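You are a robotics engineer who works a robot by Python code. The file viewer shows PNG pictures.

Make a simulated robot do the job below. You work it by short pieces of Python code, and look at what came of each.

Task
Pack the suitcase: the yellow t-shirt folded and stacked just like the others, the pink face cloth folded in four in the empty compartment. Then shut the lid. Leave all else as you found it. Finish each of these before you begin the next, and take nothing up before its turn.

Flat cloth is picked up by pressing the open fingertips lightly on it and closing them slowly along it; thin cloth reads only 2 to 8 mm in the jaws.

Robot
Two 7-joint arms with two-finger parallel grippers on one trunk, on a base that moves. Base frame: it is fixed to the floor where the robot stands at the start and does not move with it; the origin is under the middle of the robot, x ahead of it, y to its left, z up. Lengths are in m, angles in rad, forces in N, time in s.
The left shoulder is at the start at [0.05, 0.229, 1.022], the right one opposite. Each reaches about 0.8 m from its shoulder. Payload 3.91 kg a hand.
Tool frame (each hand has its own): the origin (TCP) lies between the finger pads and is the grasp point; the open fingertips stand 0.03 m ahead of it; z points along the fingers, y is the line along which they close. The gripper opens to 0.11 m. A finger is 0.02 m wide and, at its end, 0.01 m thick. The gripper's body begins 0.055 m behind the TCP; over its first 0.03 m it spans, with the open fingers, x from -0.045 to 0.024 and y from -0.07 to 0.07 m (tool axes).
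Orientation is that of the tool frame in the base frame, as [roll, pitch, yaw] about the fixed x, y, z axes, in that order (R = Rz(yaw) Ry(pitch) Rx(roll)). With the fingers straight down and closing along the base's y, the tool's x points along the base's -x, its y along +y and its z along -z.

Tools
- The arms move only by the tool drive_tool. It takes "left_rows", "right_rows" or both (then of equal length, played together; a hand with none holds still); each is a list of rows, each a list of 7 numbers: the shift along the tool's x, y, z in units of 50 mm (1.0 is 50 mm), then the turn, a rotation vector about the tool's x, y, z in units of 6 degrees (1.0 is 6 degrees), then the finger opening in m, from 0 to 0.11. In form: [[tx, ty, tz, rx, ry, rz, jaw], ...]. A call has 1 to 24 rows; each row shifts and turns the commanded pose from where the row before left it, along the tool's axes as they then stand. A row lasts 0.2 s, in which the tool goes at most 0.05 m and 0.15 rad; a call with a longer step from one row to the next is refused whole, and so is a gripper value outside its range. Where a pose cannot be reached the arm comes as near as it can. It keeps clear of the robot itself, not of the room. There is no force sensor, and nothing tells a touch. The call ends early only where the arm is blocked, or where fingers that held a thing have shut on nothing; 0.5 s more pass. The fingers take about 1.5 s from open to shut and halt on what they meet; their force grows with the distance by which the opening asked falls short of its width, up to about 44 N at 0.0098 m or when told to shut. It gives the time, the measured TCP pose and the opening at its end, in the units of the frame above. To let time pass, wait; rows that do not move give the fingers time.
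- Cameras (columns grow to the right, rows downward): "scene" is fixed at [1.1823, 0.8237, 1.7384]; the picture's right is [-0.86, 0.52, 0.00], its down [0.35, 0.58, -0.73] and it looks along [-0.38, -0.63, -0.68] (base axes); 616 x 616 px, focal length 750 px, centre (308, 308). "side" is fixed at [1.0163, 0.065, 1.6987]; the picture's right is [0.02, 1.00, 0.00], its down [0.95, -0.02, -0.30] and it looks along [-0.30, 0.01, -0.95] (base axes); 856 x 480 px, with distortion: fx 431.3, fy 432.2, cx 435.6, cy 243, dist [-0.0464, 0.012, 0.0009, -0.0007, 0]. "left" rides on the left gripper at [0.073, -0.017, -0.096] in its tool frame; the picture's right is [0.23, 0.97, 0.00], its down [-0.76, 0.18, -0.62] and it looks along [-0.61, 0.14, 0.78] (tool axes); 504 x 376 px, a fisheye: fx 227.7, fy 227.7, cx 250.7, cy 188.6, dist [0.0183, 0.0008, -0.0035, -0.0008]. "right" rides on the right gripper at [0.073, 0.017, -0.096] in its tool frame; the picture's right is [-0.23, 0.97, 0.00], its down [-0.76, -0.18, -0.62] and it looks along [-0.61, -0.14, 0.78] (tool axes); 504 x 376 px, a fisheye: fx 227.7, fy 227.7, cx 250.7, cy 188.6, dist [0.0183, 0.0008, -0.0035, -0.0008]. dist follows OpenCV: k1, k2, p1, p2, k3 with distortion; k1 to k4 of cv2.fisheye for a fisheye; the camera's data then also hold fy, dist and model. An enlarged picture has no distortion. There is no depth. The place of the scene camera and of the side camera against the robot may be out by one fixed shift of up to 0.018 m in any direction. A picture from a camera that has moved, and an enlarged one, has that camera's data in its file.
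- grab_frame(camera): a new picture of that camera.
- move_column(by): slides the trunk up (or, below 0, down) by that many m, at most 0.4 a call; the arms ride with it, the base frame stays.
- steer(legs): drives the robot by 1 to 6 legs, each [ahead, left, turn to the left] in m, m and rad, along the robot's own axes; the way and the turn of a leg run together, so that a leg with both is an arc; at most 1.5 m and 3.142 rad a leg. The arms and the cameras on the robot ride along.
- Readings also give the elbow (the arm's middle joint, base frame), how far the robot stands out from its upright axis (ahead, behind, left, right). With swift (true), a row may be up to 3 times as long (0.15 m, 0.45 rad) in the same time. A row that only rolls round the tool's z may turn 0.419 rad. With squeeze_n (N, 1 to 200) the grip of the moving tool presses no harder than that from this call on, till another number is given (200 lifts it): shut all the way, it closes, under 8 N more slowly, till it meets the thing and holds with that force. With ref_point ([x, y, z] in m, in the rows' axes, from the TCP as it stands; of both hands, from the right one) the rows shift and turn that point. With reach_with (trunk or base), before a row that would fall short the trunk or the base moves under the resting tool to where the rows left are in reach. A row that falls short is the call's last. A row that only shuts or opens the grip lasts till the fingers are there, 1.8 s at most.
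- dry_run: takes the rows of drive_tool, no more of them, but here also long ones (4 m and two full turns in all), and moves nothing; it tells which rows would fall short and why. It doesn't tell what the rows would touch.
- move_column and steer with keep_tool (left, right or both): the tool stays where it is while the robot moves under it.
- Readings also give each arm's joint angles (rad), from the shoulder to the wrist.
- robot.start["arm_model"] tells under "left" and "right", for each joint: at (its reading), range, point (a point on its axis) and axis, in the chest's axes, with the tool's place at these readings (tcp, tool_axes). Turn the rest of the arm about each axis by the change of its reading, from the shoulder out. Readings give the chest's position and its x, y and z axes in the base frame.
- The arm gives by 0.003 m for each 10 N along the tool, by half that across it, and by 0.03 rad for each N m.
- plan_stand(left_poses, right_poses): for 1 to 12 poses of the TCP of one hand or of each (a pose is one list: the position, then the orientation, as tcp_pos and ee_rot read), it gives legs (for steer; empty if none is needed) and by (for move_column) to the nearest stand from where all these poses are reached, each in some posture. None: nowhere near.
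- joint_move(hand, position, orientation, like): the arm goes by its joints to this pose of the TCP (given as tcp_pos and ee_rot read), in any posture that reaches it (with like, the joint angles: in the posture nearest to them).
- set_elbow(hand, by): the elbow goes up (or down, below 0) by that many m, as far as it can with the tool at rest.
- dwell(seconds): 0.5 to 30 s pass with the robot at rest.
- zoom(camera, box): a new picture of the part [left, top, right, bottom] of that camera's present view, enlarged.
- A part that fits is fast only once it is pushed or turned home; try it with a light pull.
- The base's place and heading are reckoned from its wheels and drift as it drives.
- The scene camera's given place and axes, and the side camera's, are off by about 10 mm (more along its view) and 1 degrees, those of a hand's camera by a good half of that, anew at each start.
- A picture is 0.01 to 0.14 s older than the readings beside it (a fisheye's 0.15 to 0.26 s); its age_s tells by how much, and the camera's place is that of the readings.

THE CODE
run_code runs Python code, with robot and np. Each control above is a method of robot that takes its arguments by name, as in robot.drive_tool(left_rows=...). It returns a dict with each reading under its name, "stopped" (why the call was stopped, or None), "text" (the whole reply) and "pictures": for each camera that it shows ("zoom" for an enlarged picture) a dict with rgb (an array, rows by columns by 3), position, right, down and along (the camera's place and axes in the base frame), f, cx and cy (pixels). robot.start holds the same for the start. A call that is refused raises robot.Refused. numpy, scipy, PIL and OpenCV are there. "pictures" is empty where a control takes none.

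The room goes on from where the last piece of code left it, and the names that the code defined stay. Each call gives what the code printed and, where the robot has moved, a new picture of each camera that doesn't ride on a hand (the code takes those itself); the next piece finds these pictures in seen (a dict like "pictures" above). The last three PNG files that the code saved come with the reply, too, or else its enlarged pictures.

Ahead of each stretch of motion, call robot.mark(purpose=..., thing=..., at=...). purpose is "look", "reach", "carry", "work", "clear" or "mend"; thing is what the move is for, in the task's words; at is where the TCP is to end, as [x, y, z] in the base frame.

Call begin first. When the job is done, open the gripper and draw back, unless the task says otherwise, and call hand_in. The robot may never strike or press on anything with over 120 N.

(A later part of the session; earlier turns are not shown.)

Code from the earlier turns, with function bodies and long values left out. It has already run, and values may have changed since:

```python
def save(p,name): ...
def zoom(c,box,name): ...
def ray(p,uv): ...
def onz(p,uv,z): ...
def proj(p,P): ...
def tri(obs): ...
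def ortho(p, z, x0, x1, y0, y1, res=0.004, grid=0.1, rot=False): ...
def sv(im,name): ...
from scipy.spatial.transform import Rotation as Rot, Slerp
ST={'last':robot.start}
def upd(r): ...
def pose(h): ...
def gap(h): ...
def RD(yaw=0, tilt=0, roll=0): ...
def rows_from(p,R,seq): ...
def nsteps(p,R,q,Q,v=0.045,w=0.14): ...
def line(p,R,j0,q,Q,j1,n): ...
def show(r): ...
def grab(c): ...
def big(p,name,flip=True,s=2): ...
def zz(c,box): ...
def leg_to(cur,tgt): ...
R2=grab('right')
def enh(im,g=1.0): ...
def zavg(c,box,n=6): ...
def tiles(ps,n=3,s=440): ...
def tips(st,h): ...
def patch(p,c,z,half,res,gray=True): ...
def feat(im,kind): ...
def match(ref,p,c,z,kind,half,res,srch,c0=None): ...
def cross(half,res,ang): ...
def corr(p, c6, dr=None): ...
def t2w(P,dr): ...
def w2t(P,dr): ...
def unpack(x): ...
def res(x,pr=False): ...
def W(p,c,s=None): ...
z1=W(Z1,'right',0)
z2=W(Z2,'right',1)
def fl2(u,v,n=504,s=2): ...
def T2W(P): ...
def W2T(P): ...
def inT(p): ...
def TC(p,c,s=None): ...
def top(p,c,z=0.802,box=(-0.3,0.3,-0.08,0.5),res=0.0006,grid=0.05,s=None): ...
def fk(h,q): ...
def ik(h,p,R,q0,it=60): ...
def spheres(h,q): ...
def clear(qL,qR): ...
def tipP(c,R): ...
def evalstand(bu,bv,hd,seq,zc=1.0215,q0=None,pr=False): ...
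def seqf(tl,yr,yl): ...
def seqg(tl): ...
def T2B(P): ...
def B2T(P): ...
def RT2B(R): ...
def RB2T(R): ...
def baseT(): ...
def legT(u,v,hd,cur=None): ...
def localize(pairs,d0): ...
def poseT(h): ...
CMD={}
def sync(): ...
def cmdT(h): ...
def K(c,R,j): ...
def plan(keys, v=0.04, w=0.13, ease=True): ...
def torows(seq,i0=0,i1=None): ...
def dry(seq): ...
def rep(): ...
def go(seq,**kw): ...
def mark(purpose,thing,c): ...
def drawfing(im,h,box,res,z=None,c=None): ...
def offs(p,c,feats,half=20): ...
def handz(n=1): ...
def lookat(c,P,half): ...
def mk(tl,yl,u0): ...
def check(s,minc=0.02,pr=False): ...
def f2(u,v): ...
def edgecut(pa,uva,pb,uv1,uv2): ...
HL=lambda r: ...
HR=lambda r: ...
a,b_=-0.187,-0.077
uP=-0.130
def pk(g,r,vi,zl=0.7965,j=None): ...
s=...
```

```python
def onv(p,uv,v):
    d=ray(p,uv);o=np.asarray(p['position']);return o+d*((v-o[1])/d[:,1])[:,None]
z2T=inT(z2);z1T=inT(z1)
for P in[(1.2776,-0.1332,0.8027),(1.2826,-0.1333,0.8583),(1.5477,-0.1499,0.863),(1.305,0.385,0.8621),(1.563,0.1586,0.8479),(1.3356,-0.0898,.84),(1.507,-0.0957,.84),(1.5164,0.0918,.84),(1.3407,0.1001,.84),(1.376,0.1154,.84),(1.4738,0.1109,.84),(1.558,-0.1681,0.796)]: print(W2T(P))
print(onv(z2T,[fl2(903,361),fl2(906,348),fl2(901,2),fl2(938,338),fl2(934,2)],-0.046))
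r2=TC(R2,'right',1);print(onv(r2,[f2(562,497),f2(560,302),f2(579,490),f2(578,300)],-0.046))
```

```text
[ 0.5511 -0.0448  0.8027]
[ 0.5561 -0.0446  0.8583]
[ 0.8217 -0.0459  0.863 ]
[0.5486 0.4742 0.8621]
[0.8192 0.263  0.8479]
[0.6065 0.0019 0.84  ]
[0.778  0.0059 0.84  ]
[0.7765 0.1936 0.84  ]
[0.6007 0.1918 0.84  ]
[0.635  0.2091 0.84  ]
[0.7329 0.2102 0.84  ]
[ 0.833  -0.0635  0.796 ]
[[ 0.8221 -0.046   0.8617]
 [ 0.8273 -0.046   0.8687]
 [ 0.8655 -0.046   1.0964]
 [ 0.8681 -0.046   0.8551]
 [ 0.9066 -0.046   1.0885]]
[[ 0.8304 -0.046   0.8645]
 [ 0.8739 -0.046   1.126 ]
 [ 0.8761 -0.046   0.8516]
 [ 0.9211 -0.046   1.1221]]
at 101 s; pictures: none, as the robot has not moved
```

```python
def lidclear(h,q,bu,bv,hd,zc=1.022,ang=99.5):
    S=spheres(h,q);P=Rot.from_euler('z',hd,degrees=True).apply(S[:,:3])+[bu,bv,zc]
    t=np.radians(ang);e1=np.array([-np.cos(t),0,np.sin(t)]);e2=np.array([np.sin(t),0,np.cos(t)])
    d=P-[0.824,0,0.863];l=np.c_[d@e1,d[:,1],d@e2];lo=np.array([0,-0.046,0]);hi=np.array([0.272,0.475,0.042])
    return (np.linalg.norm(l-np.clip(l,lo,hi),axis=1)-S[:,3]).min()
def armpath(h,bu,bv,hd,poses,q0,zc=1.022,pr=False):
    Rb=Rot.from_euler('z',hd,degrees=True);q=np.array(q0,float);out=[]
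    for c,R in poses:
        q,e=ik(h,Rb.inv().apply(tipP(c,R)-[bu,bv,zc]),(Rb.inv()*R).as_matrix(),q);out.append([e,lidclear(h,q,bu,bv,hd,zc),q[3],abs(q[6]),abs(q[5])])
        if pr: print(np.array(out[-1]),q.round(2))
    o=np.array(out);return np.array([o[:,0].max(),o[:,1].min(),o[:,2].min(),o[:,3].max(),o[:,4].max()]),q
b=baseT();Rb0=Rot.from_euler('z',b[2],degrees=True)
def rel(c,yaw,r=0,b=b): # pose given in the robot's own axes
    return (Rot.from_euler('z',b[2],degrees=True).apply([c[0],c[1],0])+[b[0],b[1],c[2]],RD(b[2]+yaw,0,r))
c0=cmdT('right');print(Rb0.inv().apply(c0[0]-[b[0],b[1],0]))
rot=[rel([0.51-0.06*f,0.0-0.30*f,1.036+0.07*min(1,3*f)],-111-159*f,0) for f in np.linspace(0,1,12)]
ev,qc=armpath('right',*b,rot,ST['last']['right_joint angles'],pr=True)
for hd in(80,90):
  for bu in(0.25,0.32,0.39,0.46):
    lay=[([0.62,0.17,1.11],RD(180,0,-8)),([0.69,0.2,1.09],RD(180,0,-12)),([0.69,0.2,1.03],RD(180,0,-12)),([0.69,0.15,0.99],RD(180,0,-20)),([0.69,0.09,0.93],RD(180,0,-28)),([0.69,0.025,0.86],RD(180,0,-38))]
    print(hd,bu,armpath('right',bu,-0.32,hd,lay,qc)[0])
```

```text
[0.5081 0.0073 1.035 ]
[0.     0.5338 0.9179 0.254  1.8897] [ 2.01  0.03 -1.51  0.92 -1.25  1.89 -0.25]
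[0.0002 0.5338 0.9733 0.0107 1.9179] [ 2.05  0.11 -1.52  0.97 -1.22  1.92 -0.01]
[0.0002 0.5338 1.0098 0.2212 1.9479] [ 2.09  0.17 -1.52  1.01 -1.19  1.95  0.22]
[0.0002 0.5338 1.0289 0.4411 1.9771] [ 2.14  0.23 -1.54  1.03 -1.15  1.98  0.44]
[0.0002 0.5336 1.0595 0.6523 1.9771] [ 2.2   0.3  -1.61  1.06 -1.09  1.98  0.65]
[0.0002 0.5281 1.1287 0.8857 1.9719] [ 2.22  0.38 -1.65  1.13 -1.07  1.97  0.89]
[0.0002 0.5177 1.1851 1.1099 1.9683] [ 2.25  0.45 -1.68  1.19 -1.06  1.97  1.11]
[0.0002 0.4951 1.2305 1.3263 1.967 ] [ 2.28  0.53 -1.72  1.23 -1.05  1.97  1.33]
[0.0002 0.4738 1.2657 1.5362 1.9684] [ 2.31  0.59 -1.76  1.27 -1.04  1.97  1.54]
[0.0002 0.454  1.2913 1.7403 1.9725] [ 2.35  0.65 -1.81  1.29 -1.04  1.97  1.74]
[0.0002 0.4359 1.3072 1.938  1.9771] [ 2.38  0.71 -1.86  1.31 -1.04  1.98  1.94]
[0.0002 0.4196 1.3146 2.1264 1.9771] [ 2.43  0.76 -1.92  1.31 -1.04  1.98  2.13]
80 0.25 [0.0002 0.0561 0.7553 1.9949 1.8481]
80 0.32 [0.0001 0.0561 0.9491 2.3329 1.8142]
80 0.39 [0.0437 0.0335 1.0481 2.7359 1.7842]
80 0.46 [0.0552 0.0227 1.0421 2.972  1.7636]
90 0.25 [0.0002 0.0561 1.0197 1.9742 1.9045]
90 0.32 [0.0366 0.0335 1.1798 2.2355 1.8619]
90 0.39 [ 0.1065 -0.0051  1.2693  2.5377  1.8164]
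90 0.46 [0.127  0.0007 1.2655 2.972  1.7779]
at 101 s; pictures: none, as the robot has not moved
```

```python
lean=lambda a,hd:Rot.from_rotvec(np.radians(a)*np.array([np.sin(np.radians(hd)),-np.cos(np.radians(hd)),0]))
ks=[]
for f in np.linspace(0,1,5)[1:]:
    c,R=rel([0.508-0.058*f,0.007-0.29*f,1.036+0.074*min(1,2*f)],-111-154*f,0)
    ks.append(dict(right=K(c,lean(7,b[2])*R,0)))
s=plan(ks)
if check(s):
    go(s);big(grab('right'),'a.png');save(zz('scene',[60,160,360,460]),'b.png')
```

```text
24 rows; model err/arm clear/body clear/q4 [0.     0.1031 0.1921 1.0534] every row is in reach
t 107.7 stopped None chest z 1.0219
  left tip [-0.3309  0.089   0.9597] err [-0.9 -1.  -0.3] rot err [-0.1 -0.   0.1] gap 0.0357 elb [-0.418 -0.187  1.1  ] q [1.881, 0.686, -1.546, 1.395, -1.367, 1.829, -2.332]
  right tip [0.1724 0.2101 1.1113] err [0.5 0.3 1.3] rot err [-0.2  0.3 -0.1] gap 0.0039 elb [0.404 0.024 1.207] q [2.519, 0.78, -1.976, 1.431, -1.031, 1.854, 2.098]
at 108 s; pictures: scene, side, a.png, b.png
```

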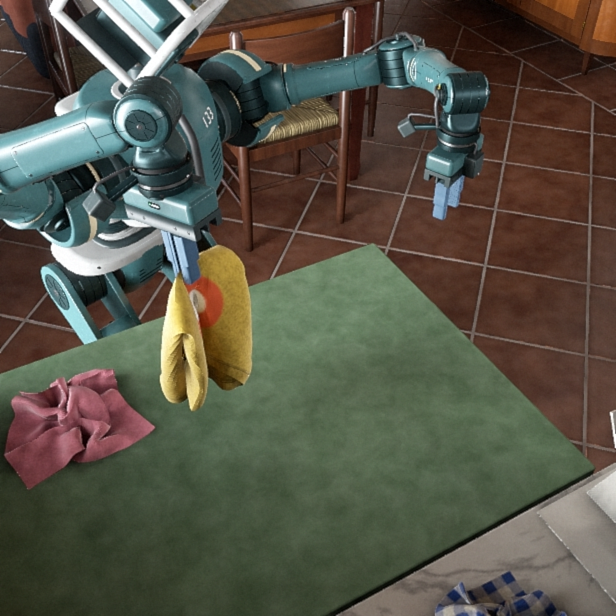

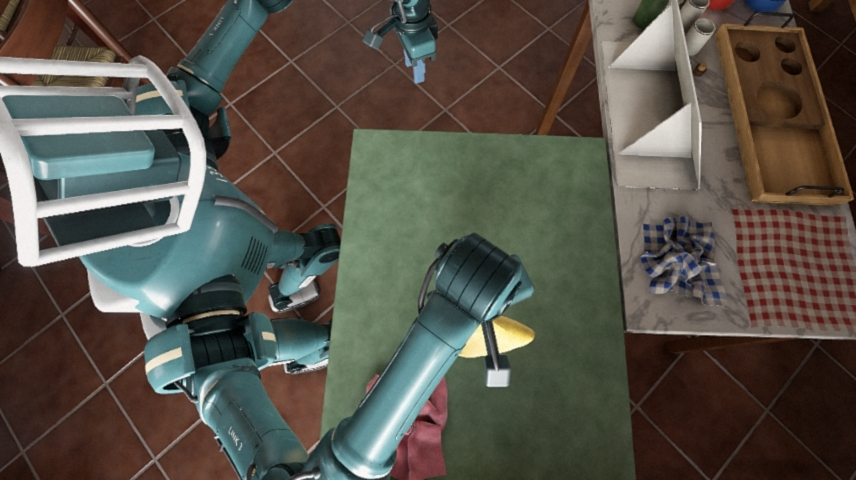

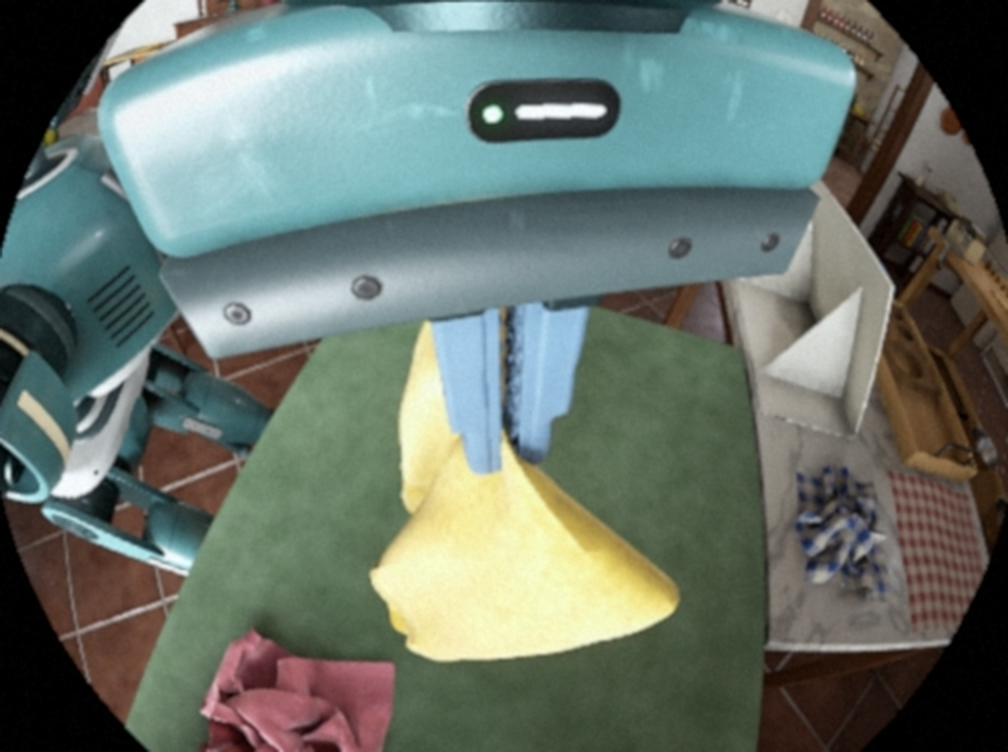

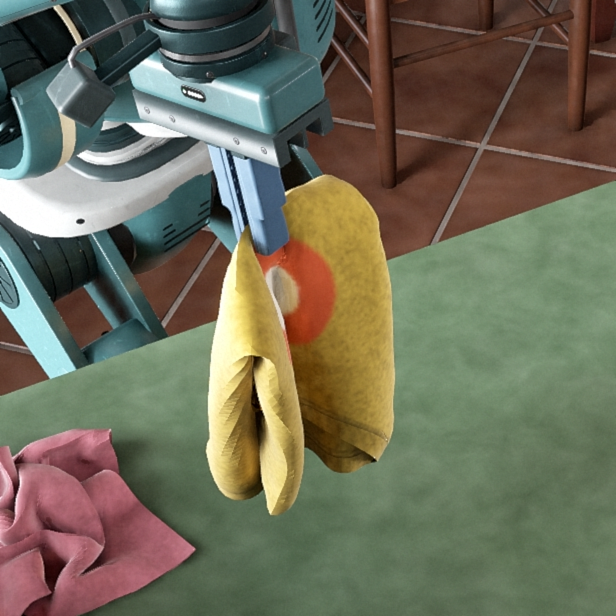

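```python
ZC=zz('scene',[130,230,320,420]);save(ZC,'a.png');ZR=zz('right',[150,30,330,210]);big(ZR,'b.png');ZB=zz('side',[420,290,580,380]);save(ZB,'c.png')
print(robot.grab_frame(camera='side')['right_finger_gap'])
```

```text
Traceback (most recent call last):
  File "code64", line 3, in <module>
    print(robot.grab_frame(camera='side')['right_finger_gap'])
          ~~~~~~~~~~~~~~~~~~~~~~~~~~~~~~~^^^^^^^^^^^^^^^^^^^^
KeyError: 'right_finger_gap'
at 109 s; pictures: a.png, b.png, c.png
```

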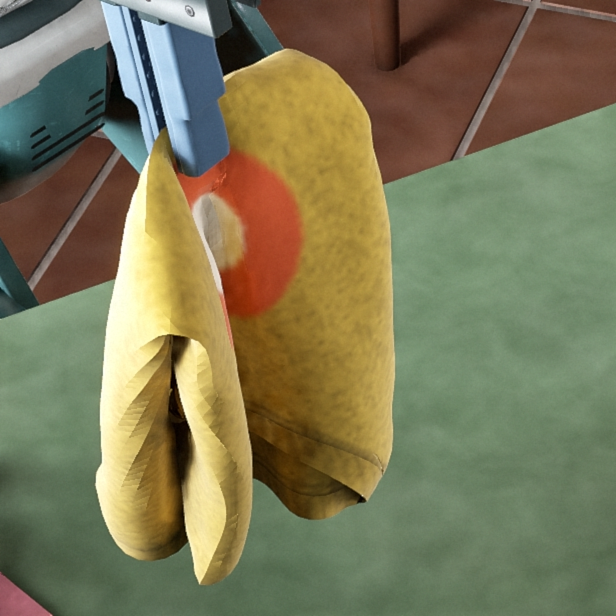

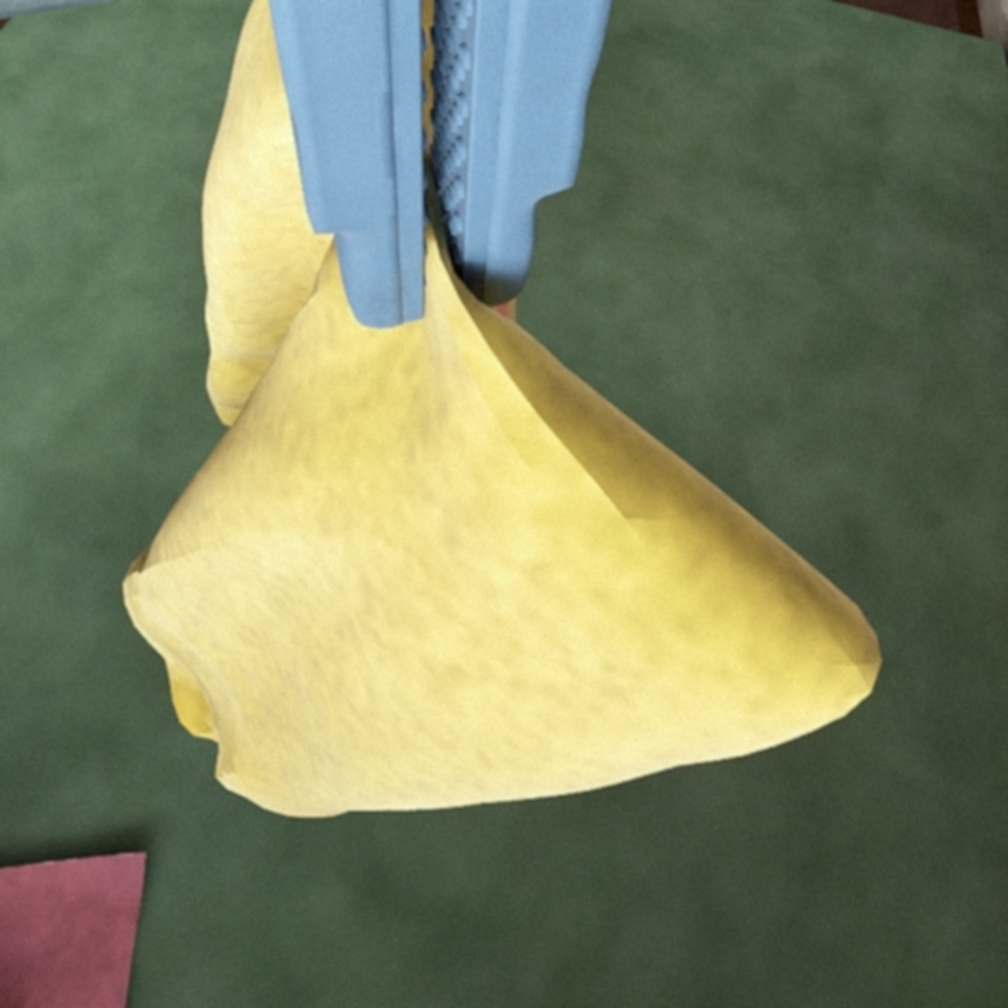

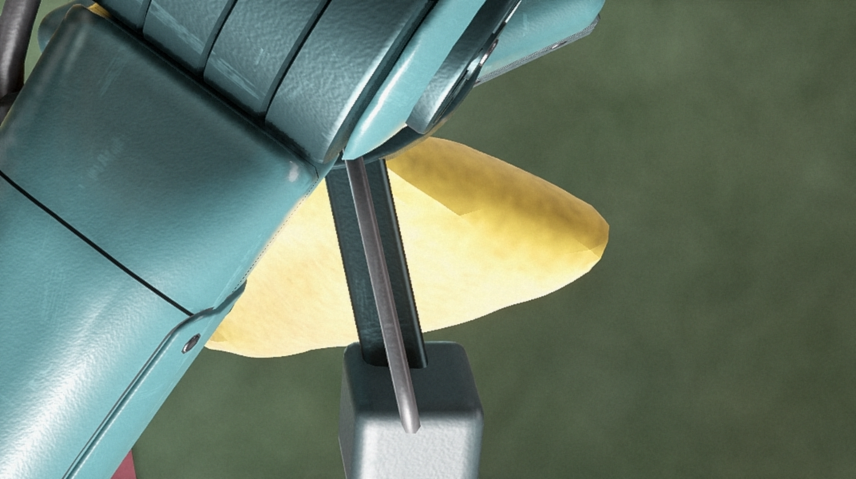

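```python
lg=legT(0.28,-0.32,85);print(lg)
mark('carry','yellow t-shirt',[0.69,0.01,0.89])
b_old=baseT();r=upd(robot.steer(legs=[lg]));show(r);print(baseT())
def resync():
    js={h:CMD[h][2] for h in CMD}
    for h in('left','right'):
        p,R=pose(h);CMD[h]=(p,R,js[h])
resync();rep()
Rr=grab('right');Ll=grab('left');big(Rr,'a.png');big(Ll,'b.png')
```

```text
[-0.03800172412262911, -0.2096932044233533, -0.4536899024867236]
t 111.3 stopped None base [0.9896, -0.3857, 1.452] trunk [-0.242, 0.261]
  left [0.8206, 0.1538, 0.9892] [3.141, -0.002, -1.618] gap 0.0357 elb [0.615, -0.0499, 1.0989] q [1.881, 0.686, -1.548, 1.393, -1.367, 1.829, -2.334]
  right [1.3218, 0.0219, 1.1411] [-3.021, -0.007, -0.035] gap 0.0039 elb [1.441, -0.248, 1.2071] q [2.52, 0.778, -1.976, 1.433, -1.031, 1.852, 2.098]
(np.float64(0.28250400086811694), np.float64(-0.3174086057439584), np.float64(85.15412005979101))
t 111.3 stopped None chest z 1.022
  left tip [0.0951 0.2159 0.9592] err [0. 0. 0.] rot err [0. 0. 0.] gap 0.0357 elb [-0.103  0.005  1.099] q [1.881, 0.686, -1.548, 1.393, -1.367, 1.829, -2.334]
  right tip [0.6008 0.1049 1.1113] err [0. 0. 0.] rot err [0. 0. 0.] gap 0.0039 elb [ 0.729 -0.164  1.207] q [2.52, 0.778, -1.976, 1.433, -1.031, 1.852, 2.098]
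at 111 s; pictures: scene, side, a.png, b.png
```

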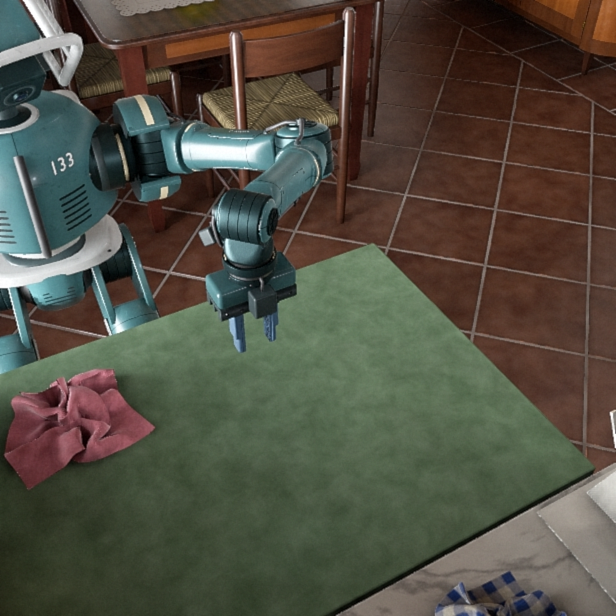

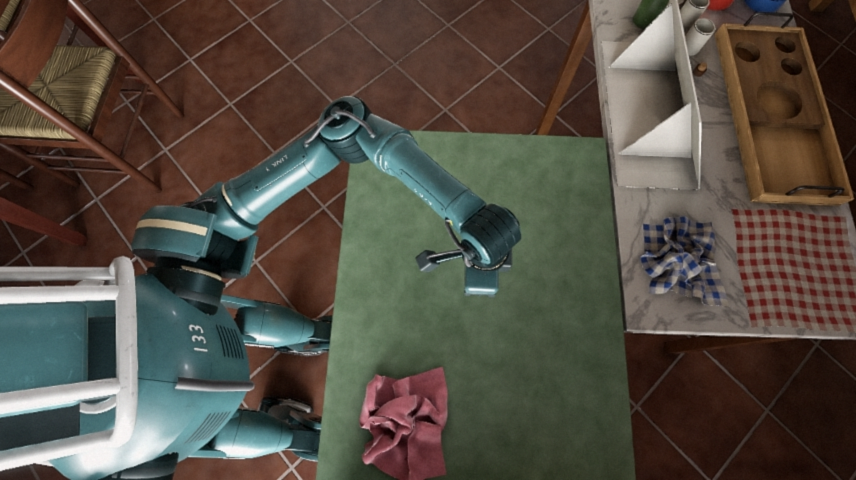

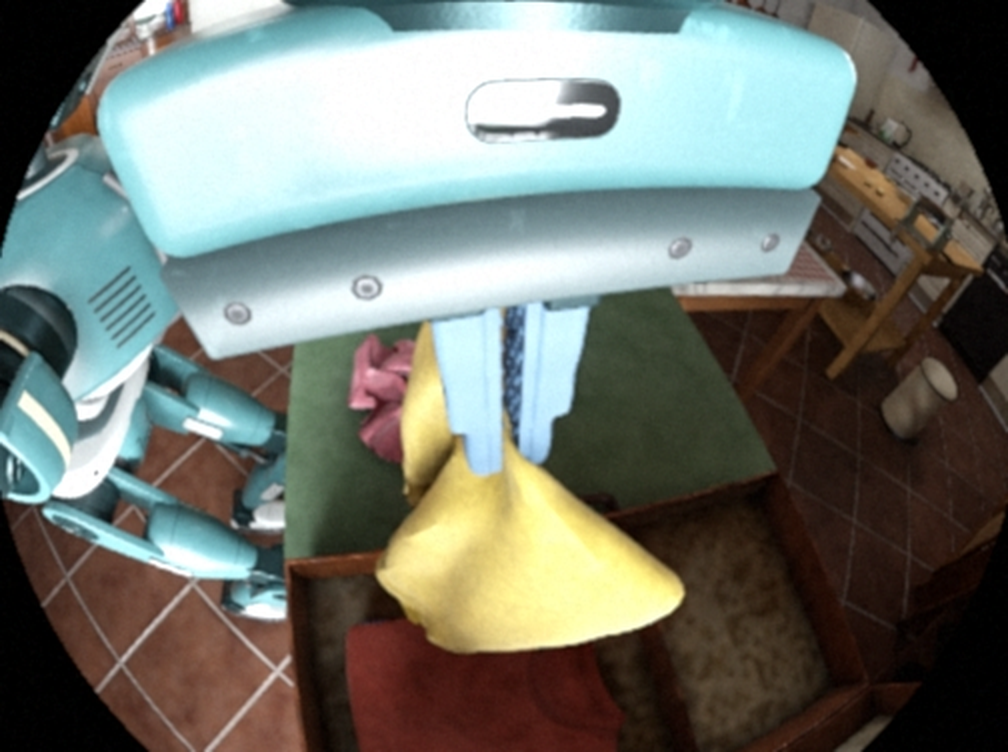

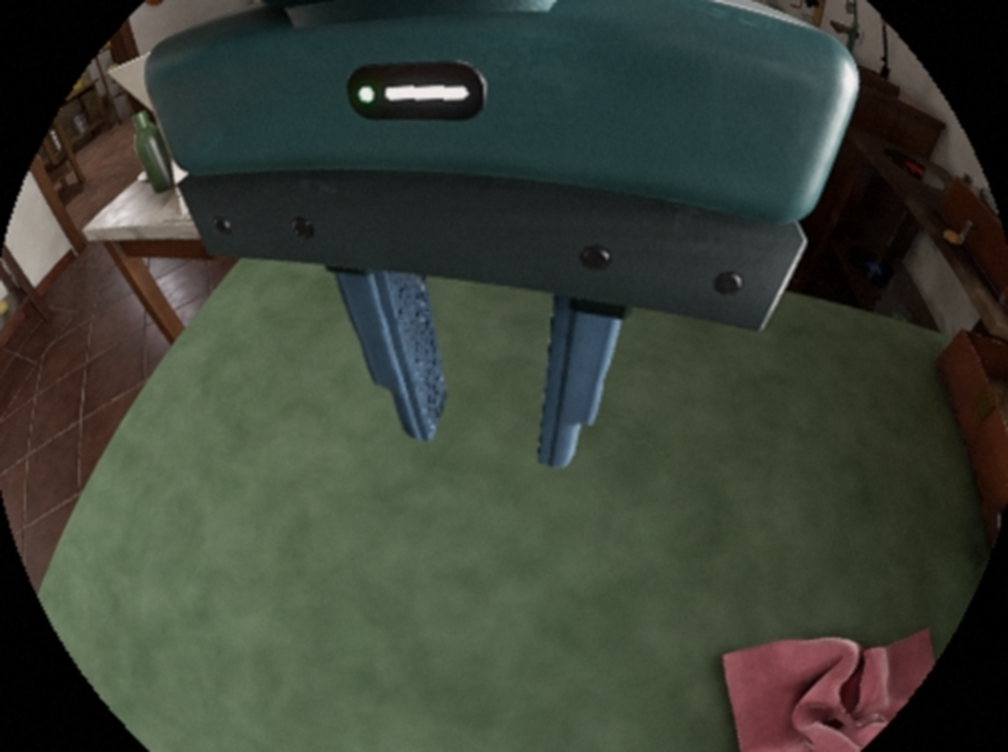

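```python
bx=(0.45,0.87,-0.1,0.52)
sv(np.clip(np.hstack([top(Rr,'right',0.861,bx,0.0007,0.05),top(Rr,'right',0.84,bx,0.0007,0.05)])*1.5,0,255).astype(np.uint8),'a.png')
rT=TC(Rr,'right');print(onz(rT,[f2(286,560),f2(777,470),f2(866,682)],0.861),onz(rT,[f2(348,630),f2(624,716)],0.84))
print(onz(TC(Ll,'left'),[f2(724,655)],0.803),onz(TC(seen['side'],'side'),[(443,367)],0.803))
```

```text
[[ 0.552  -0.0439  0.861 ]
 [ 0.5517  0.473   0.861 ]
 [ 0.8201  0.4715  0.861 ]] [[0.613  0.0019 0.84  ]
 [0.7338 0.2137 0.84  ]]
[[0.2502 0.1672 0.803 ]] [[0.2457 0.1672 0.803 ]]
at 111 s; pictures: a.png
```

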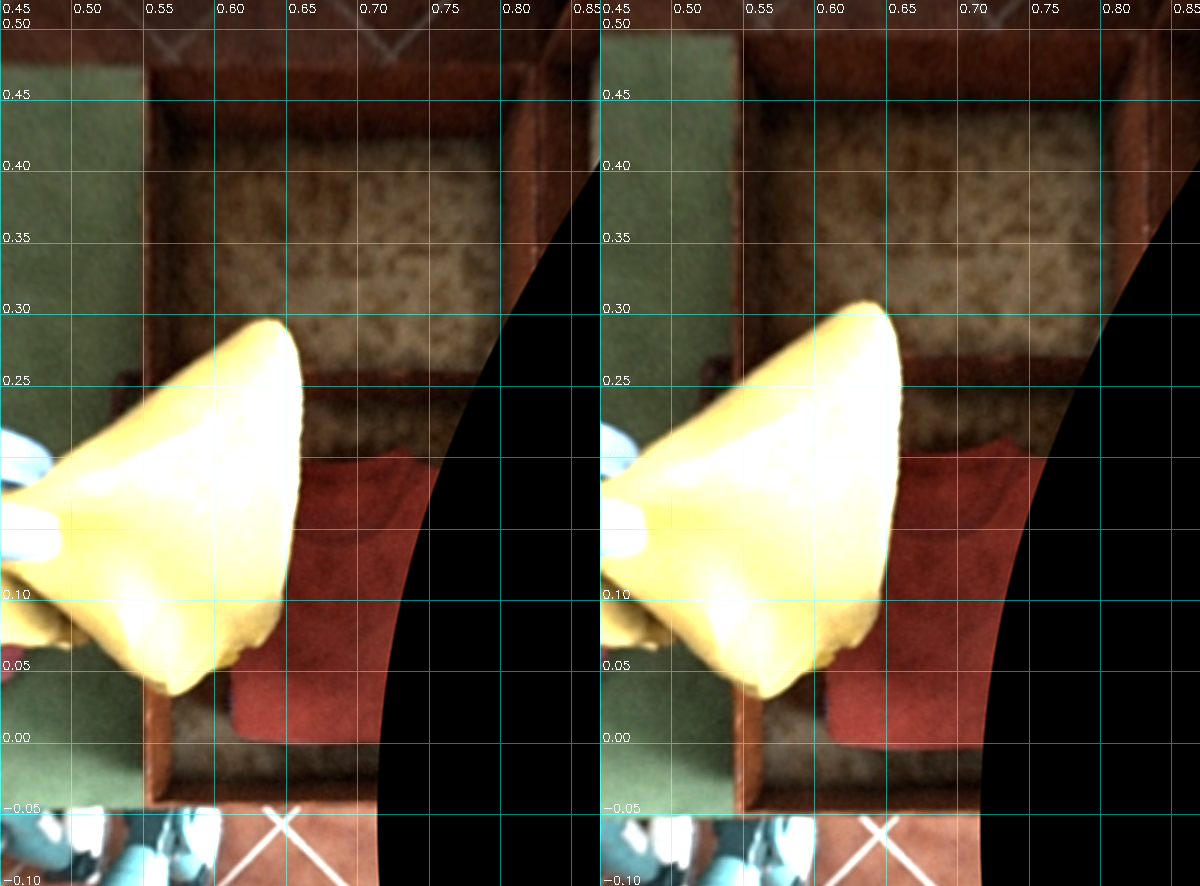

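```python
def chk2(s,h='right'):
    b=baseT();ev,q=armpath(h,*b,[(c,R) for c,R,j in s[h]],ST['last'][h+'_joint angles'],zc=ST['last']['chest position'][2]);print('err, lid clear, q4, q7, q6',ev)
    return check(s) and ev[1]>0.02
US=0.688
k1=[dict(right=K([0.66,0.2,1.10],RD(180,0,-15),0),v=0.035),dict(right=K([US,0.27,1.07],RD(180,0,-22),0),v=0.03),dict(right=K([US,0.262,1.03],RD(180,0,-20),0),v=0.02),dict(right=K([US,0.19,1.008],RD(180,0,-20),0),v=0.02),dict(right=K([US,0.15,0.985],RD(180,0,-22),0),v=0.02)]
k2=[dict(right=K([US,0.10,0.945],RD(180,0,-26),0),v=0.02),dict(right=K([US,0.05,0.895],RD(180,0,-32),0),v=0.02),dict(right=K([US,0.014,0.864],RD(180,0,-36),0),v=0.02)]
if chk2(plan(k1+k2)):
    go(plan(k1));big(grab('right'),'a.png');big(zz('left',[0,120,110,230]),'b.png')
```

```text
err, lid clear, q4, q7, q6 [0.     0.0596 0.9196 2.1218 1.8159]
28 rows; model err/arm clear/body clear/q4 [0.     0.338  0.2431 0.9196] every row is in reach
t 117.6 stopped None chest z 1.0213
  left tip [0.0956 0.2159 0.9594] err [ 0.5 -0.   0.2] rot err [-0.1  0.  -0.1] gap 0.0357 elb [-0.102  0.005  1.099] q [1.881, 0.684, -1.546, 1.393, -1.367, 1.831, -2.334]
  right tip [0.688  0.15   0.9847] err [-0.   0.  -0.3] rot err [-0.3  0.3  0.2] gap 0.0039 elb [ 0.796 -0.203  1.118] q [2.361, 1.141, -2.042, 1.703, -1.382, 1.44, 2.0]
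at 118 s; pictures: scene, side, a.png, b.png
```

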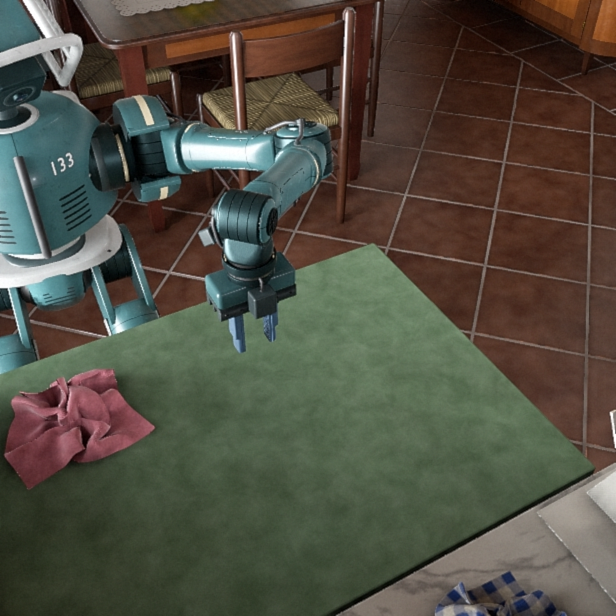

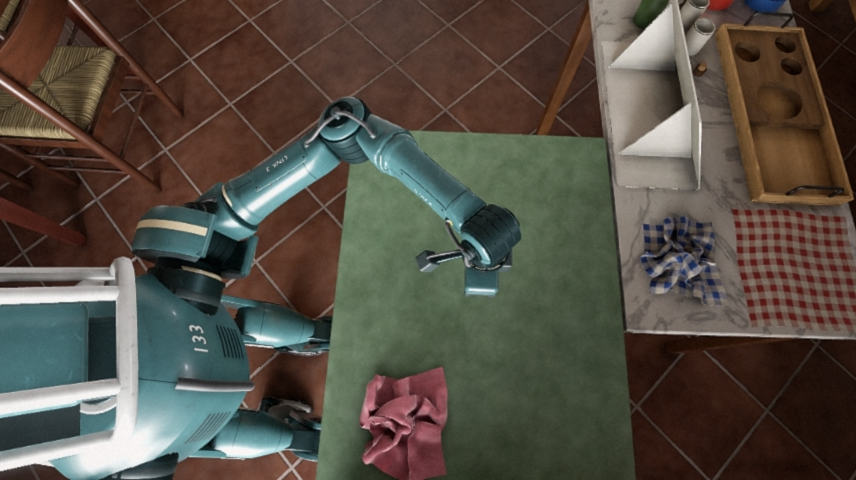

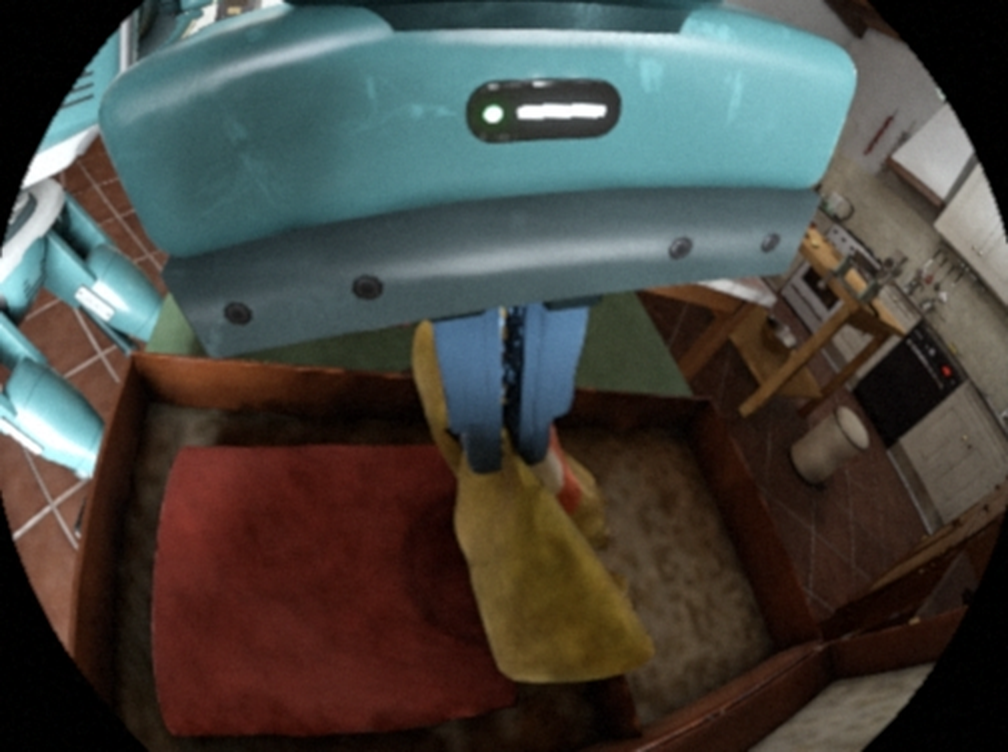

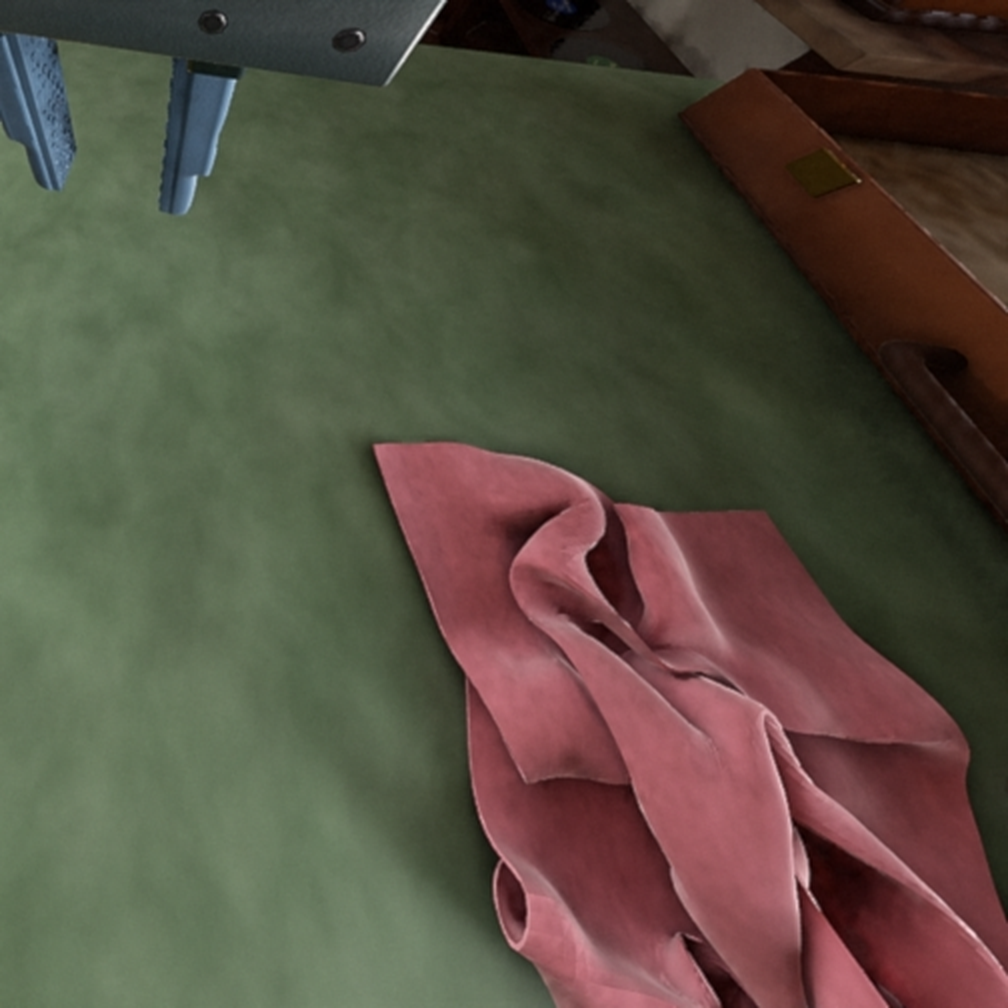

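```python
rep()
ZR=zz('right',[140,10,330,230]);im=np.clip(np.asarray(ZR['rgb']).astype(float)*1.5,0,255).astype(np.uint8);big({'rgb':im},'a.png')
```

```text
t 117.6 stopped None chest z 1.0213
  left tip [0.0956 0.2159 0.9594] err [ 0.5 -0.   0.2] rot err [-0.1  0.  -0.1] gap 0.0357 elb [-0.102  0.005  1.099] q [1.881, 0.684, -1.546, 1.393, -1.367, 1.831, -2.334]
  right tip [0.688  0.15   0.9847] err [-0.   0.  -0.3] rot err [-0.3  0.3  0.2] gap 0.0039 elb [ 0.796 -0.203  1.118] q [2.361, 1.141, -2.042, 1.703, -1.382, 1.44, 2.0]
at 121 s; pictures: a.png
```

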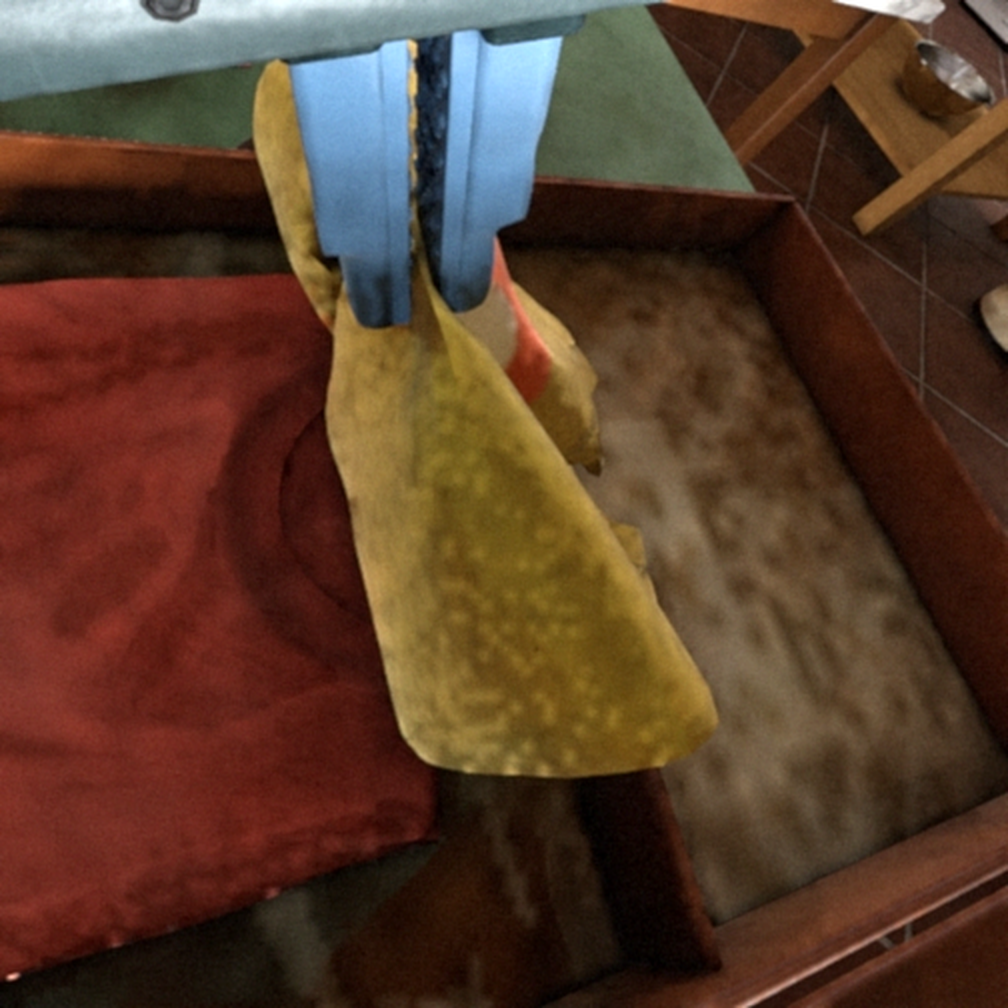

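```python
k2=[dict(right=K([US,0.085,0.95],RD(180,0,-26),0),v=0.02),dict(right=K([US,0.04,0.905],RD(180,0,-32),0),v=0.02),dict(right=K([US,0.017,0.868],RD(180,0,-36),0),v=0.02)]
s=plan(k2)
if chk2(s):
    mark('carry','yellow t-shirt',[US,0.0,0.892])
    go(s);Rr=grab('right');big({'rgb':np.clip(np.asarray(Rr['rgb'])*1.3,0,255)},'a.png')
```

```text
err, lid clear, q4, q7, q6 [0.     0.0609 1.8099 2.1182 1.4534]
11 rows; model err/arm clear/body clear/q4 [0.     0.338  0.2443 1.4013] every row is in reach
t 123.3 stopped None chest z 1.0202
  left tip [0.0957 0.216  0.9595] err [0.6 0.  0.3] rot err [ 0.   0.  -0.1] gap 0.0357 elb [-0.102  0.005  1.098] q [1.883, 0.684, -1.546, 1.389, -1.365, 1.833, -2.334]
  right tip [0.6879 0.0171 0.8676] err [-0.1  0.1 -0.4] rot err [0.  0.1 0.1] gap 0.0039 elb [ 0.804 -0.372  0.946] q [2.365, 1.932, -2.107, 2.433, -1.857, 1.347, 2.042]
at 123 s; pictures: scene, side, a.png
```

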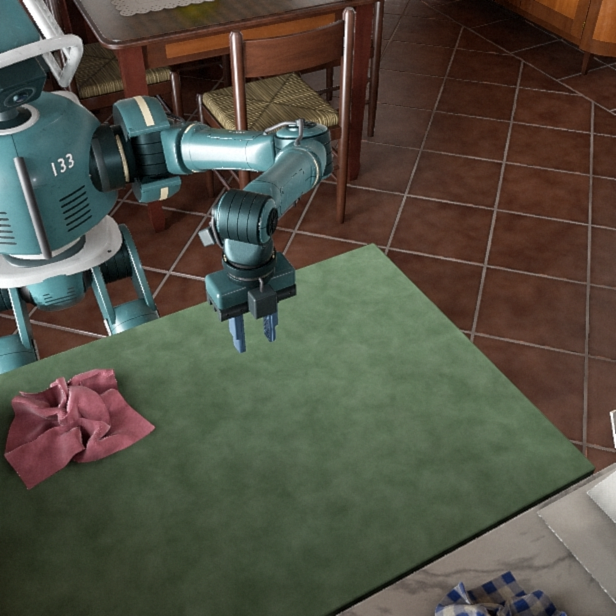

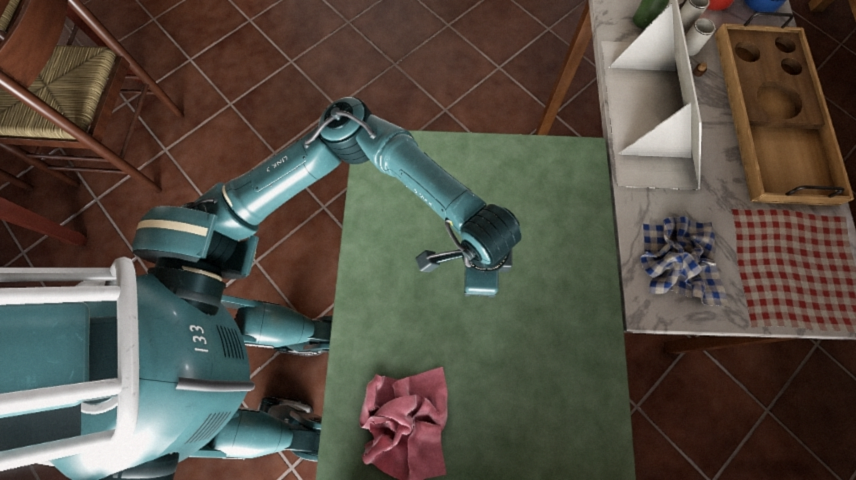

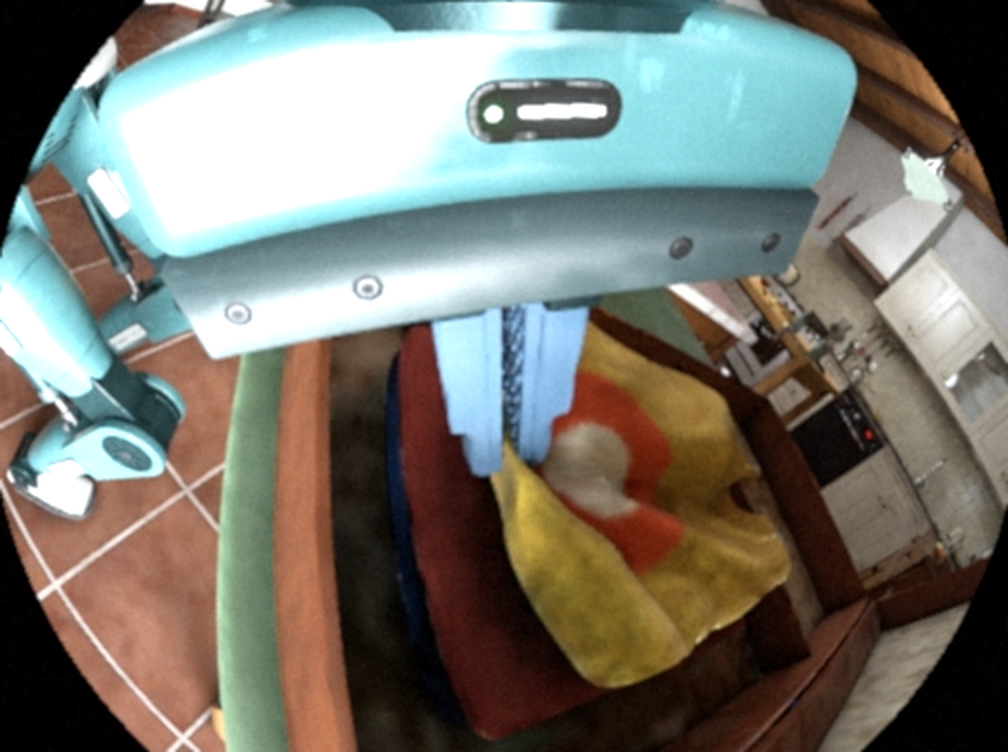

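```python
ZR=zz('right',[90,10,310,230]);big({'rgb':np.clip(np.asarray(ZR['rgb'])*1.5,0,255)},'a.png')
bx=(0.53,0.85,-0.07,0.30)
sv(np.clip(np.hstack([top(Rr,'right',0.865,bx,0.0005,0.02),top(Rr,'right',0.84,bx,0.0005,0.02)])*1.7,0,255).astype(np.uint8),'b.png')
```

```text
at 124 s; pictures: a.png, b.png
```

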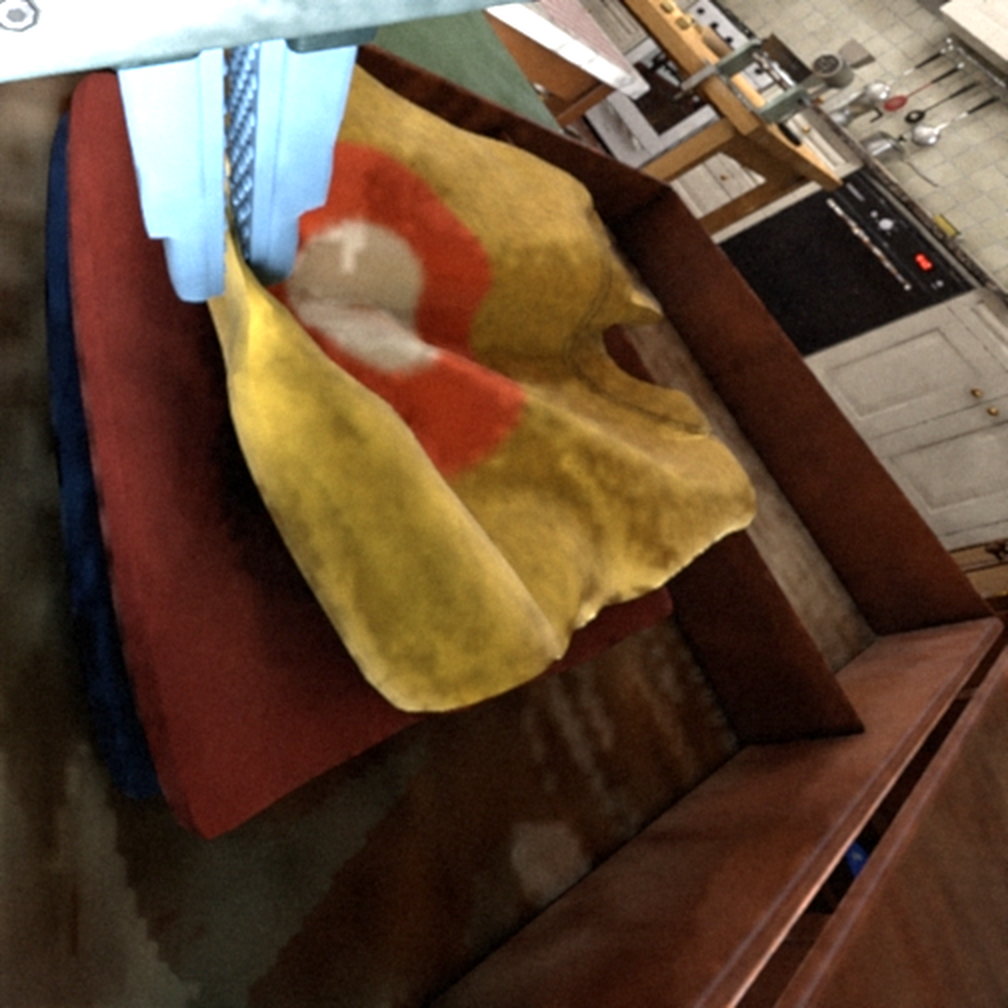

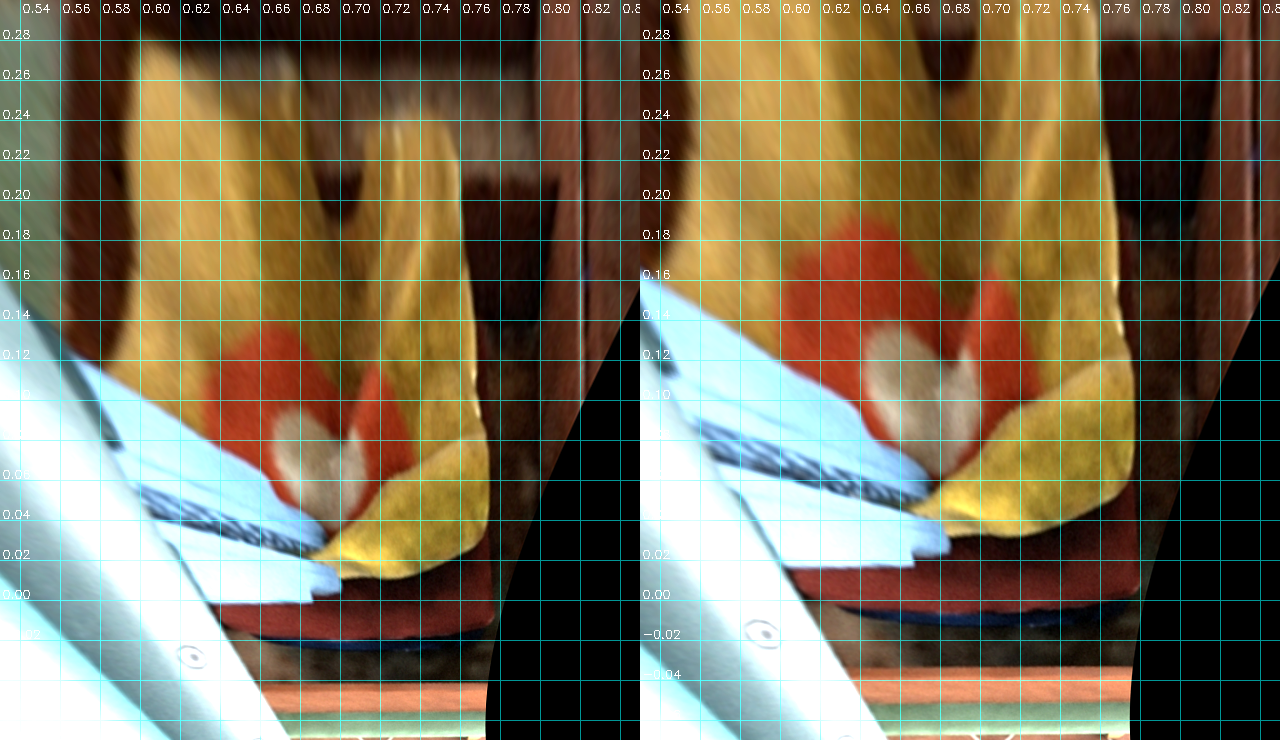

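```python
Rw=RD(180,0,-36);ax=Rw.apply([0,0,1]);p0=np.array([US,0.012,0.858])
s=plan([dict(right=K(p0,Rw,0),n=2),dict(right=K(p0+[0,-0.002,0.001],Rw,0.022),n=3),dict(right=K(p0-ax*0.05,Rw,0.026),n=2),
        dict(right=K([US,0.04,0.955],RD(215,5,-15),0.03)),dict(right=K([US,0.085,0.975],RD(270,0,0),0.03))])
if chk2(s):
    mark('clear','yellow t-shirt',[US,0.085,1.005])
    go(s);Rr=grab('right');big({'rgb':np.clip(np.asarray(Rr['rgb'])*1.3,0,255)},'a.png')
    sv(np.clip(top(Rr,'right',0.865,bx,0.0005,0.02)*1.5,0,255).astype(np.uint8),'b.png')
```

```text
err, lid clear, q4, q7, q6 [0.0087 0.0482 1.6378 2.0414 1.7984]
21 rows; model err/arm clear/body clear/q4 [0.0087 0.338  0.2358 1.3993] every row is in reach
t 128.1 stopped None chest z 1.0224
  left tip [0.0956 0.2159 0.9595] err [ 0.5 -0.1  0.3] rot err [ 0.   0.  -0.1] gap 0.0357 elb [-0.102  0.005  1.1  ] q [1.88, 0.686, -1.548, 1.395, -1.367, 1.827, -2.334]
  right tip [0.6878 0.0847 0.9758] err [-0.2 -0.3  0.8] rot err [-0.   0.2  0.3] gap 0.0294 elb [ 0.79  -0.19   1.125] q [2.325, 1.091, -2.018, 1.634, -1.223, 1.784, 0.412]
at 128 s; pictures: scene, side, a.png, b.png
```

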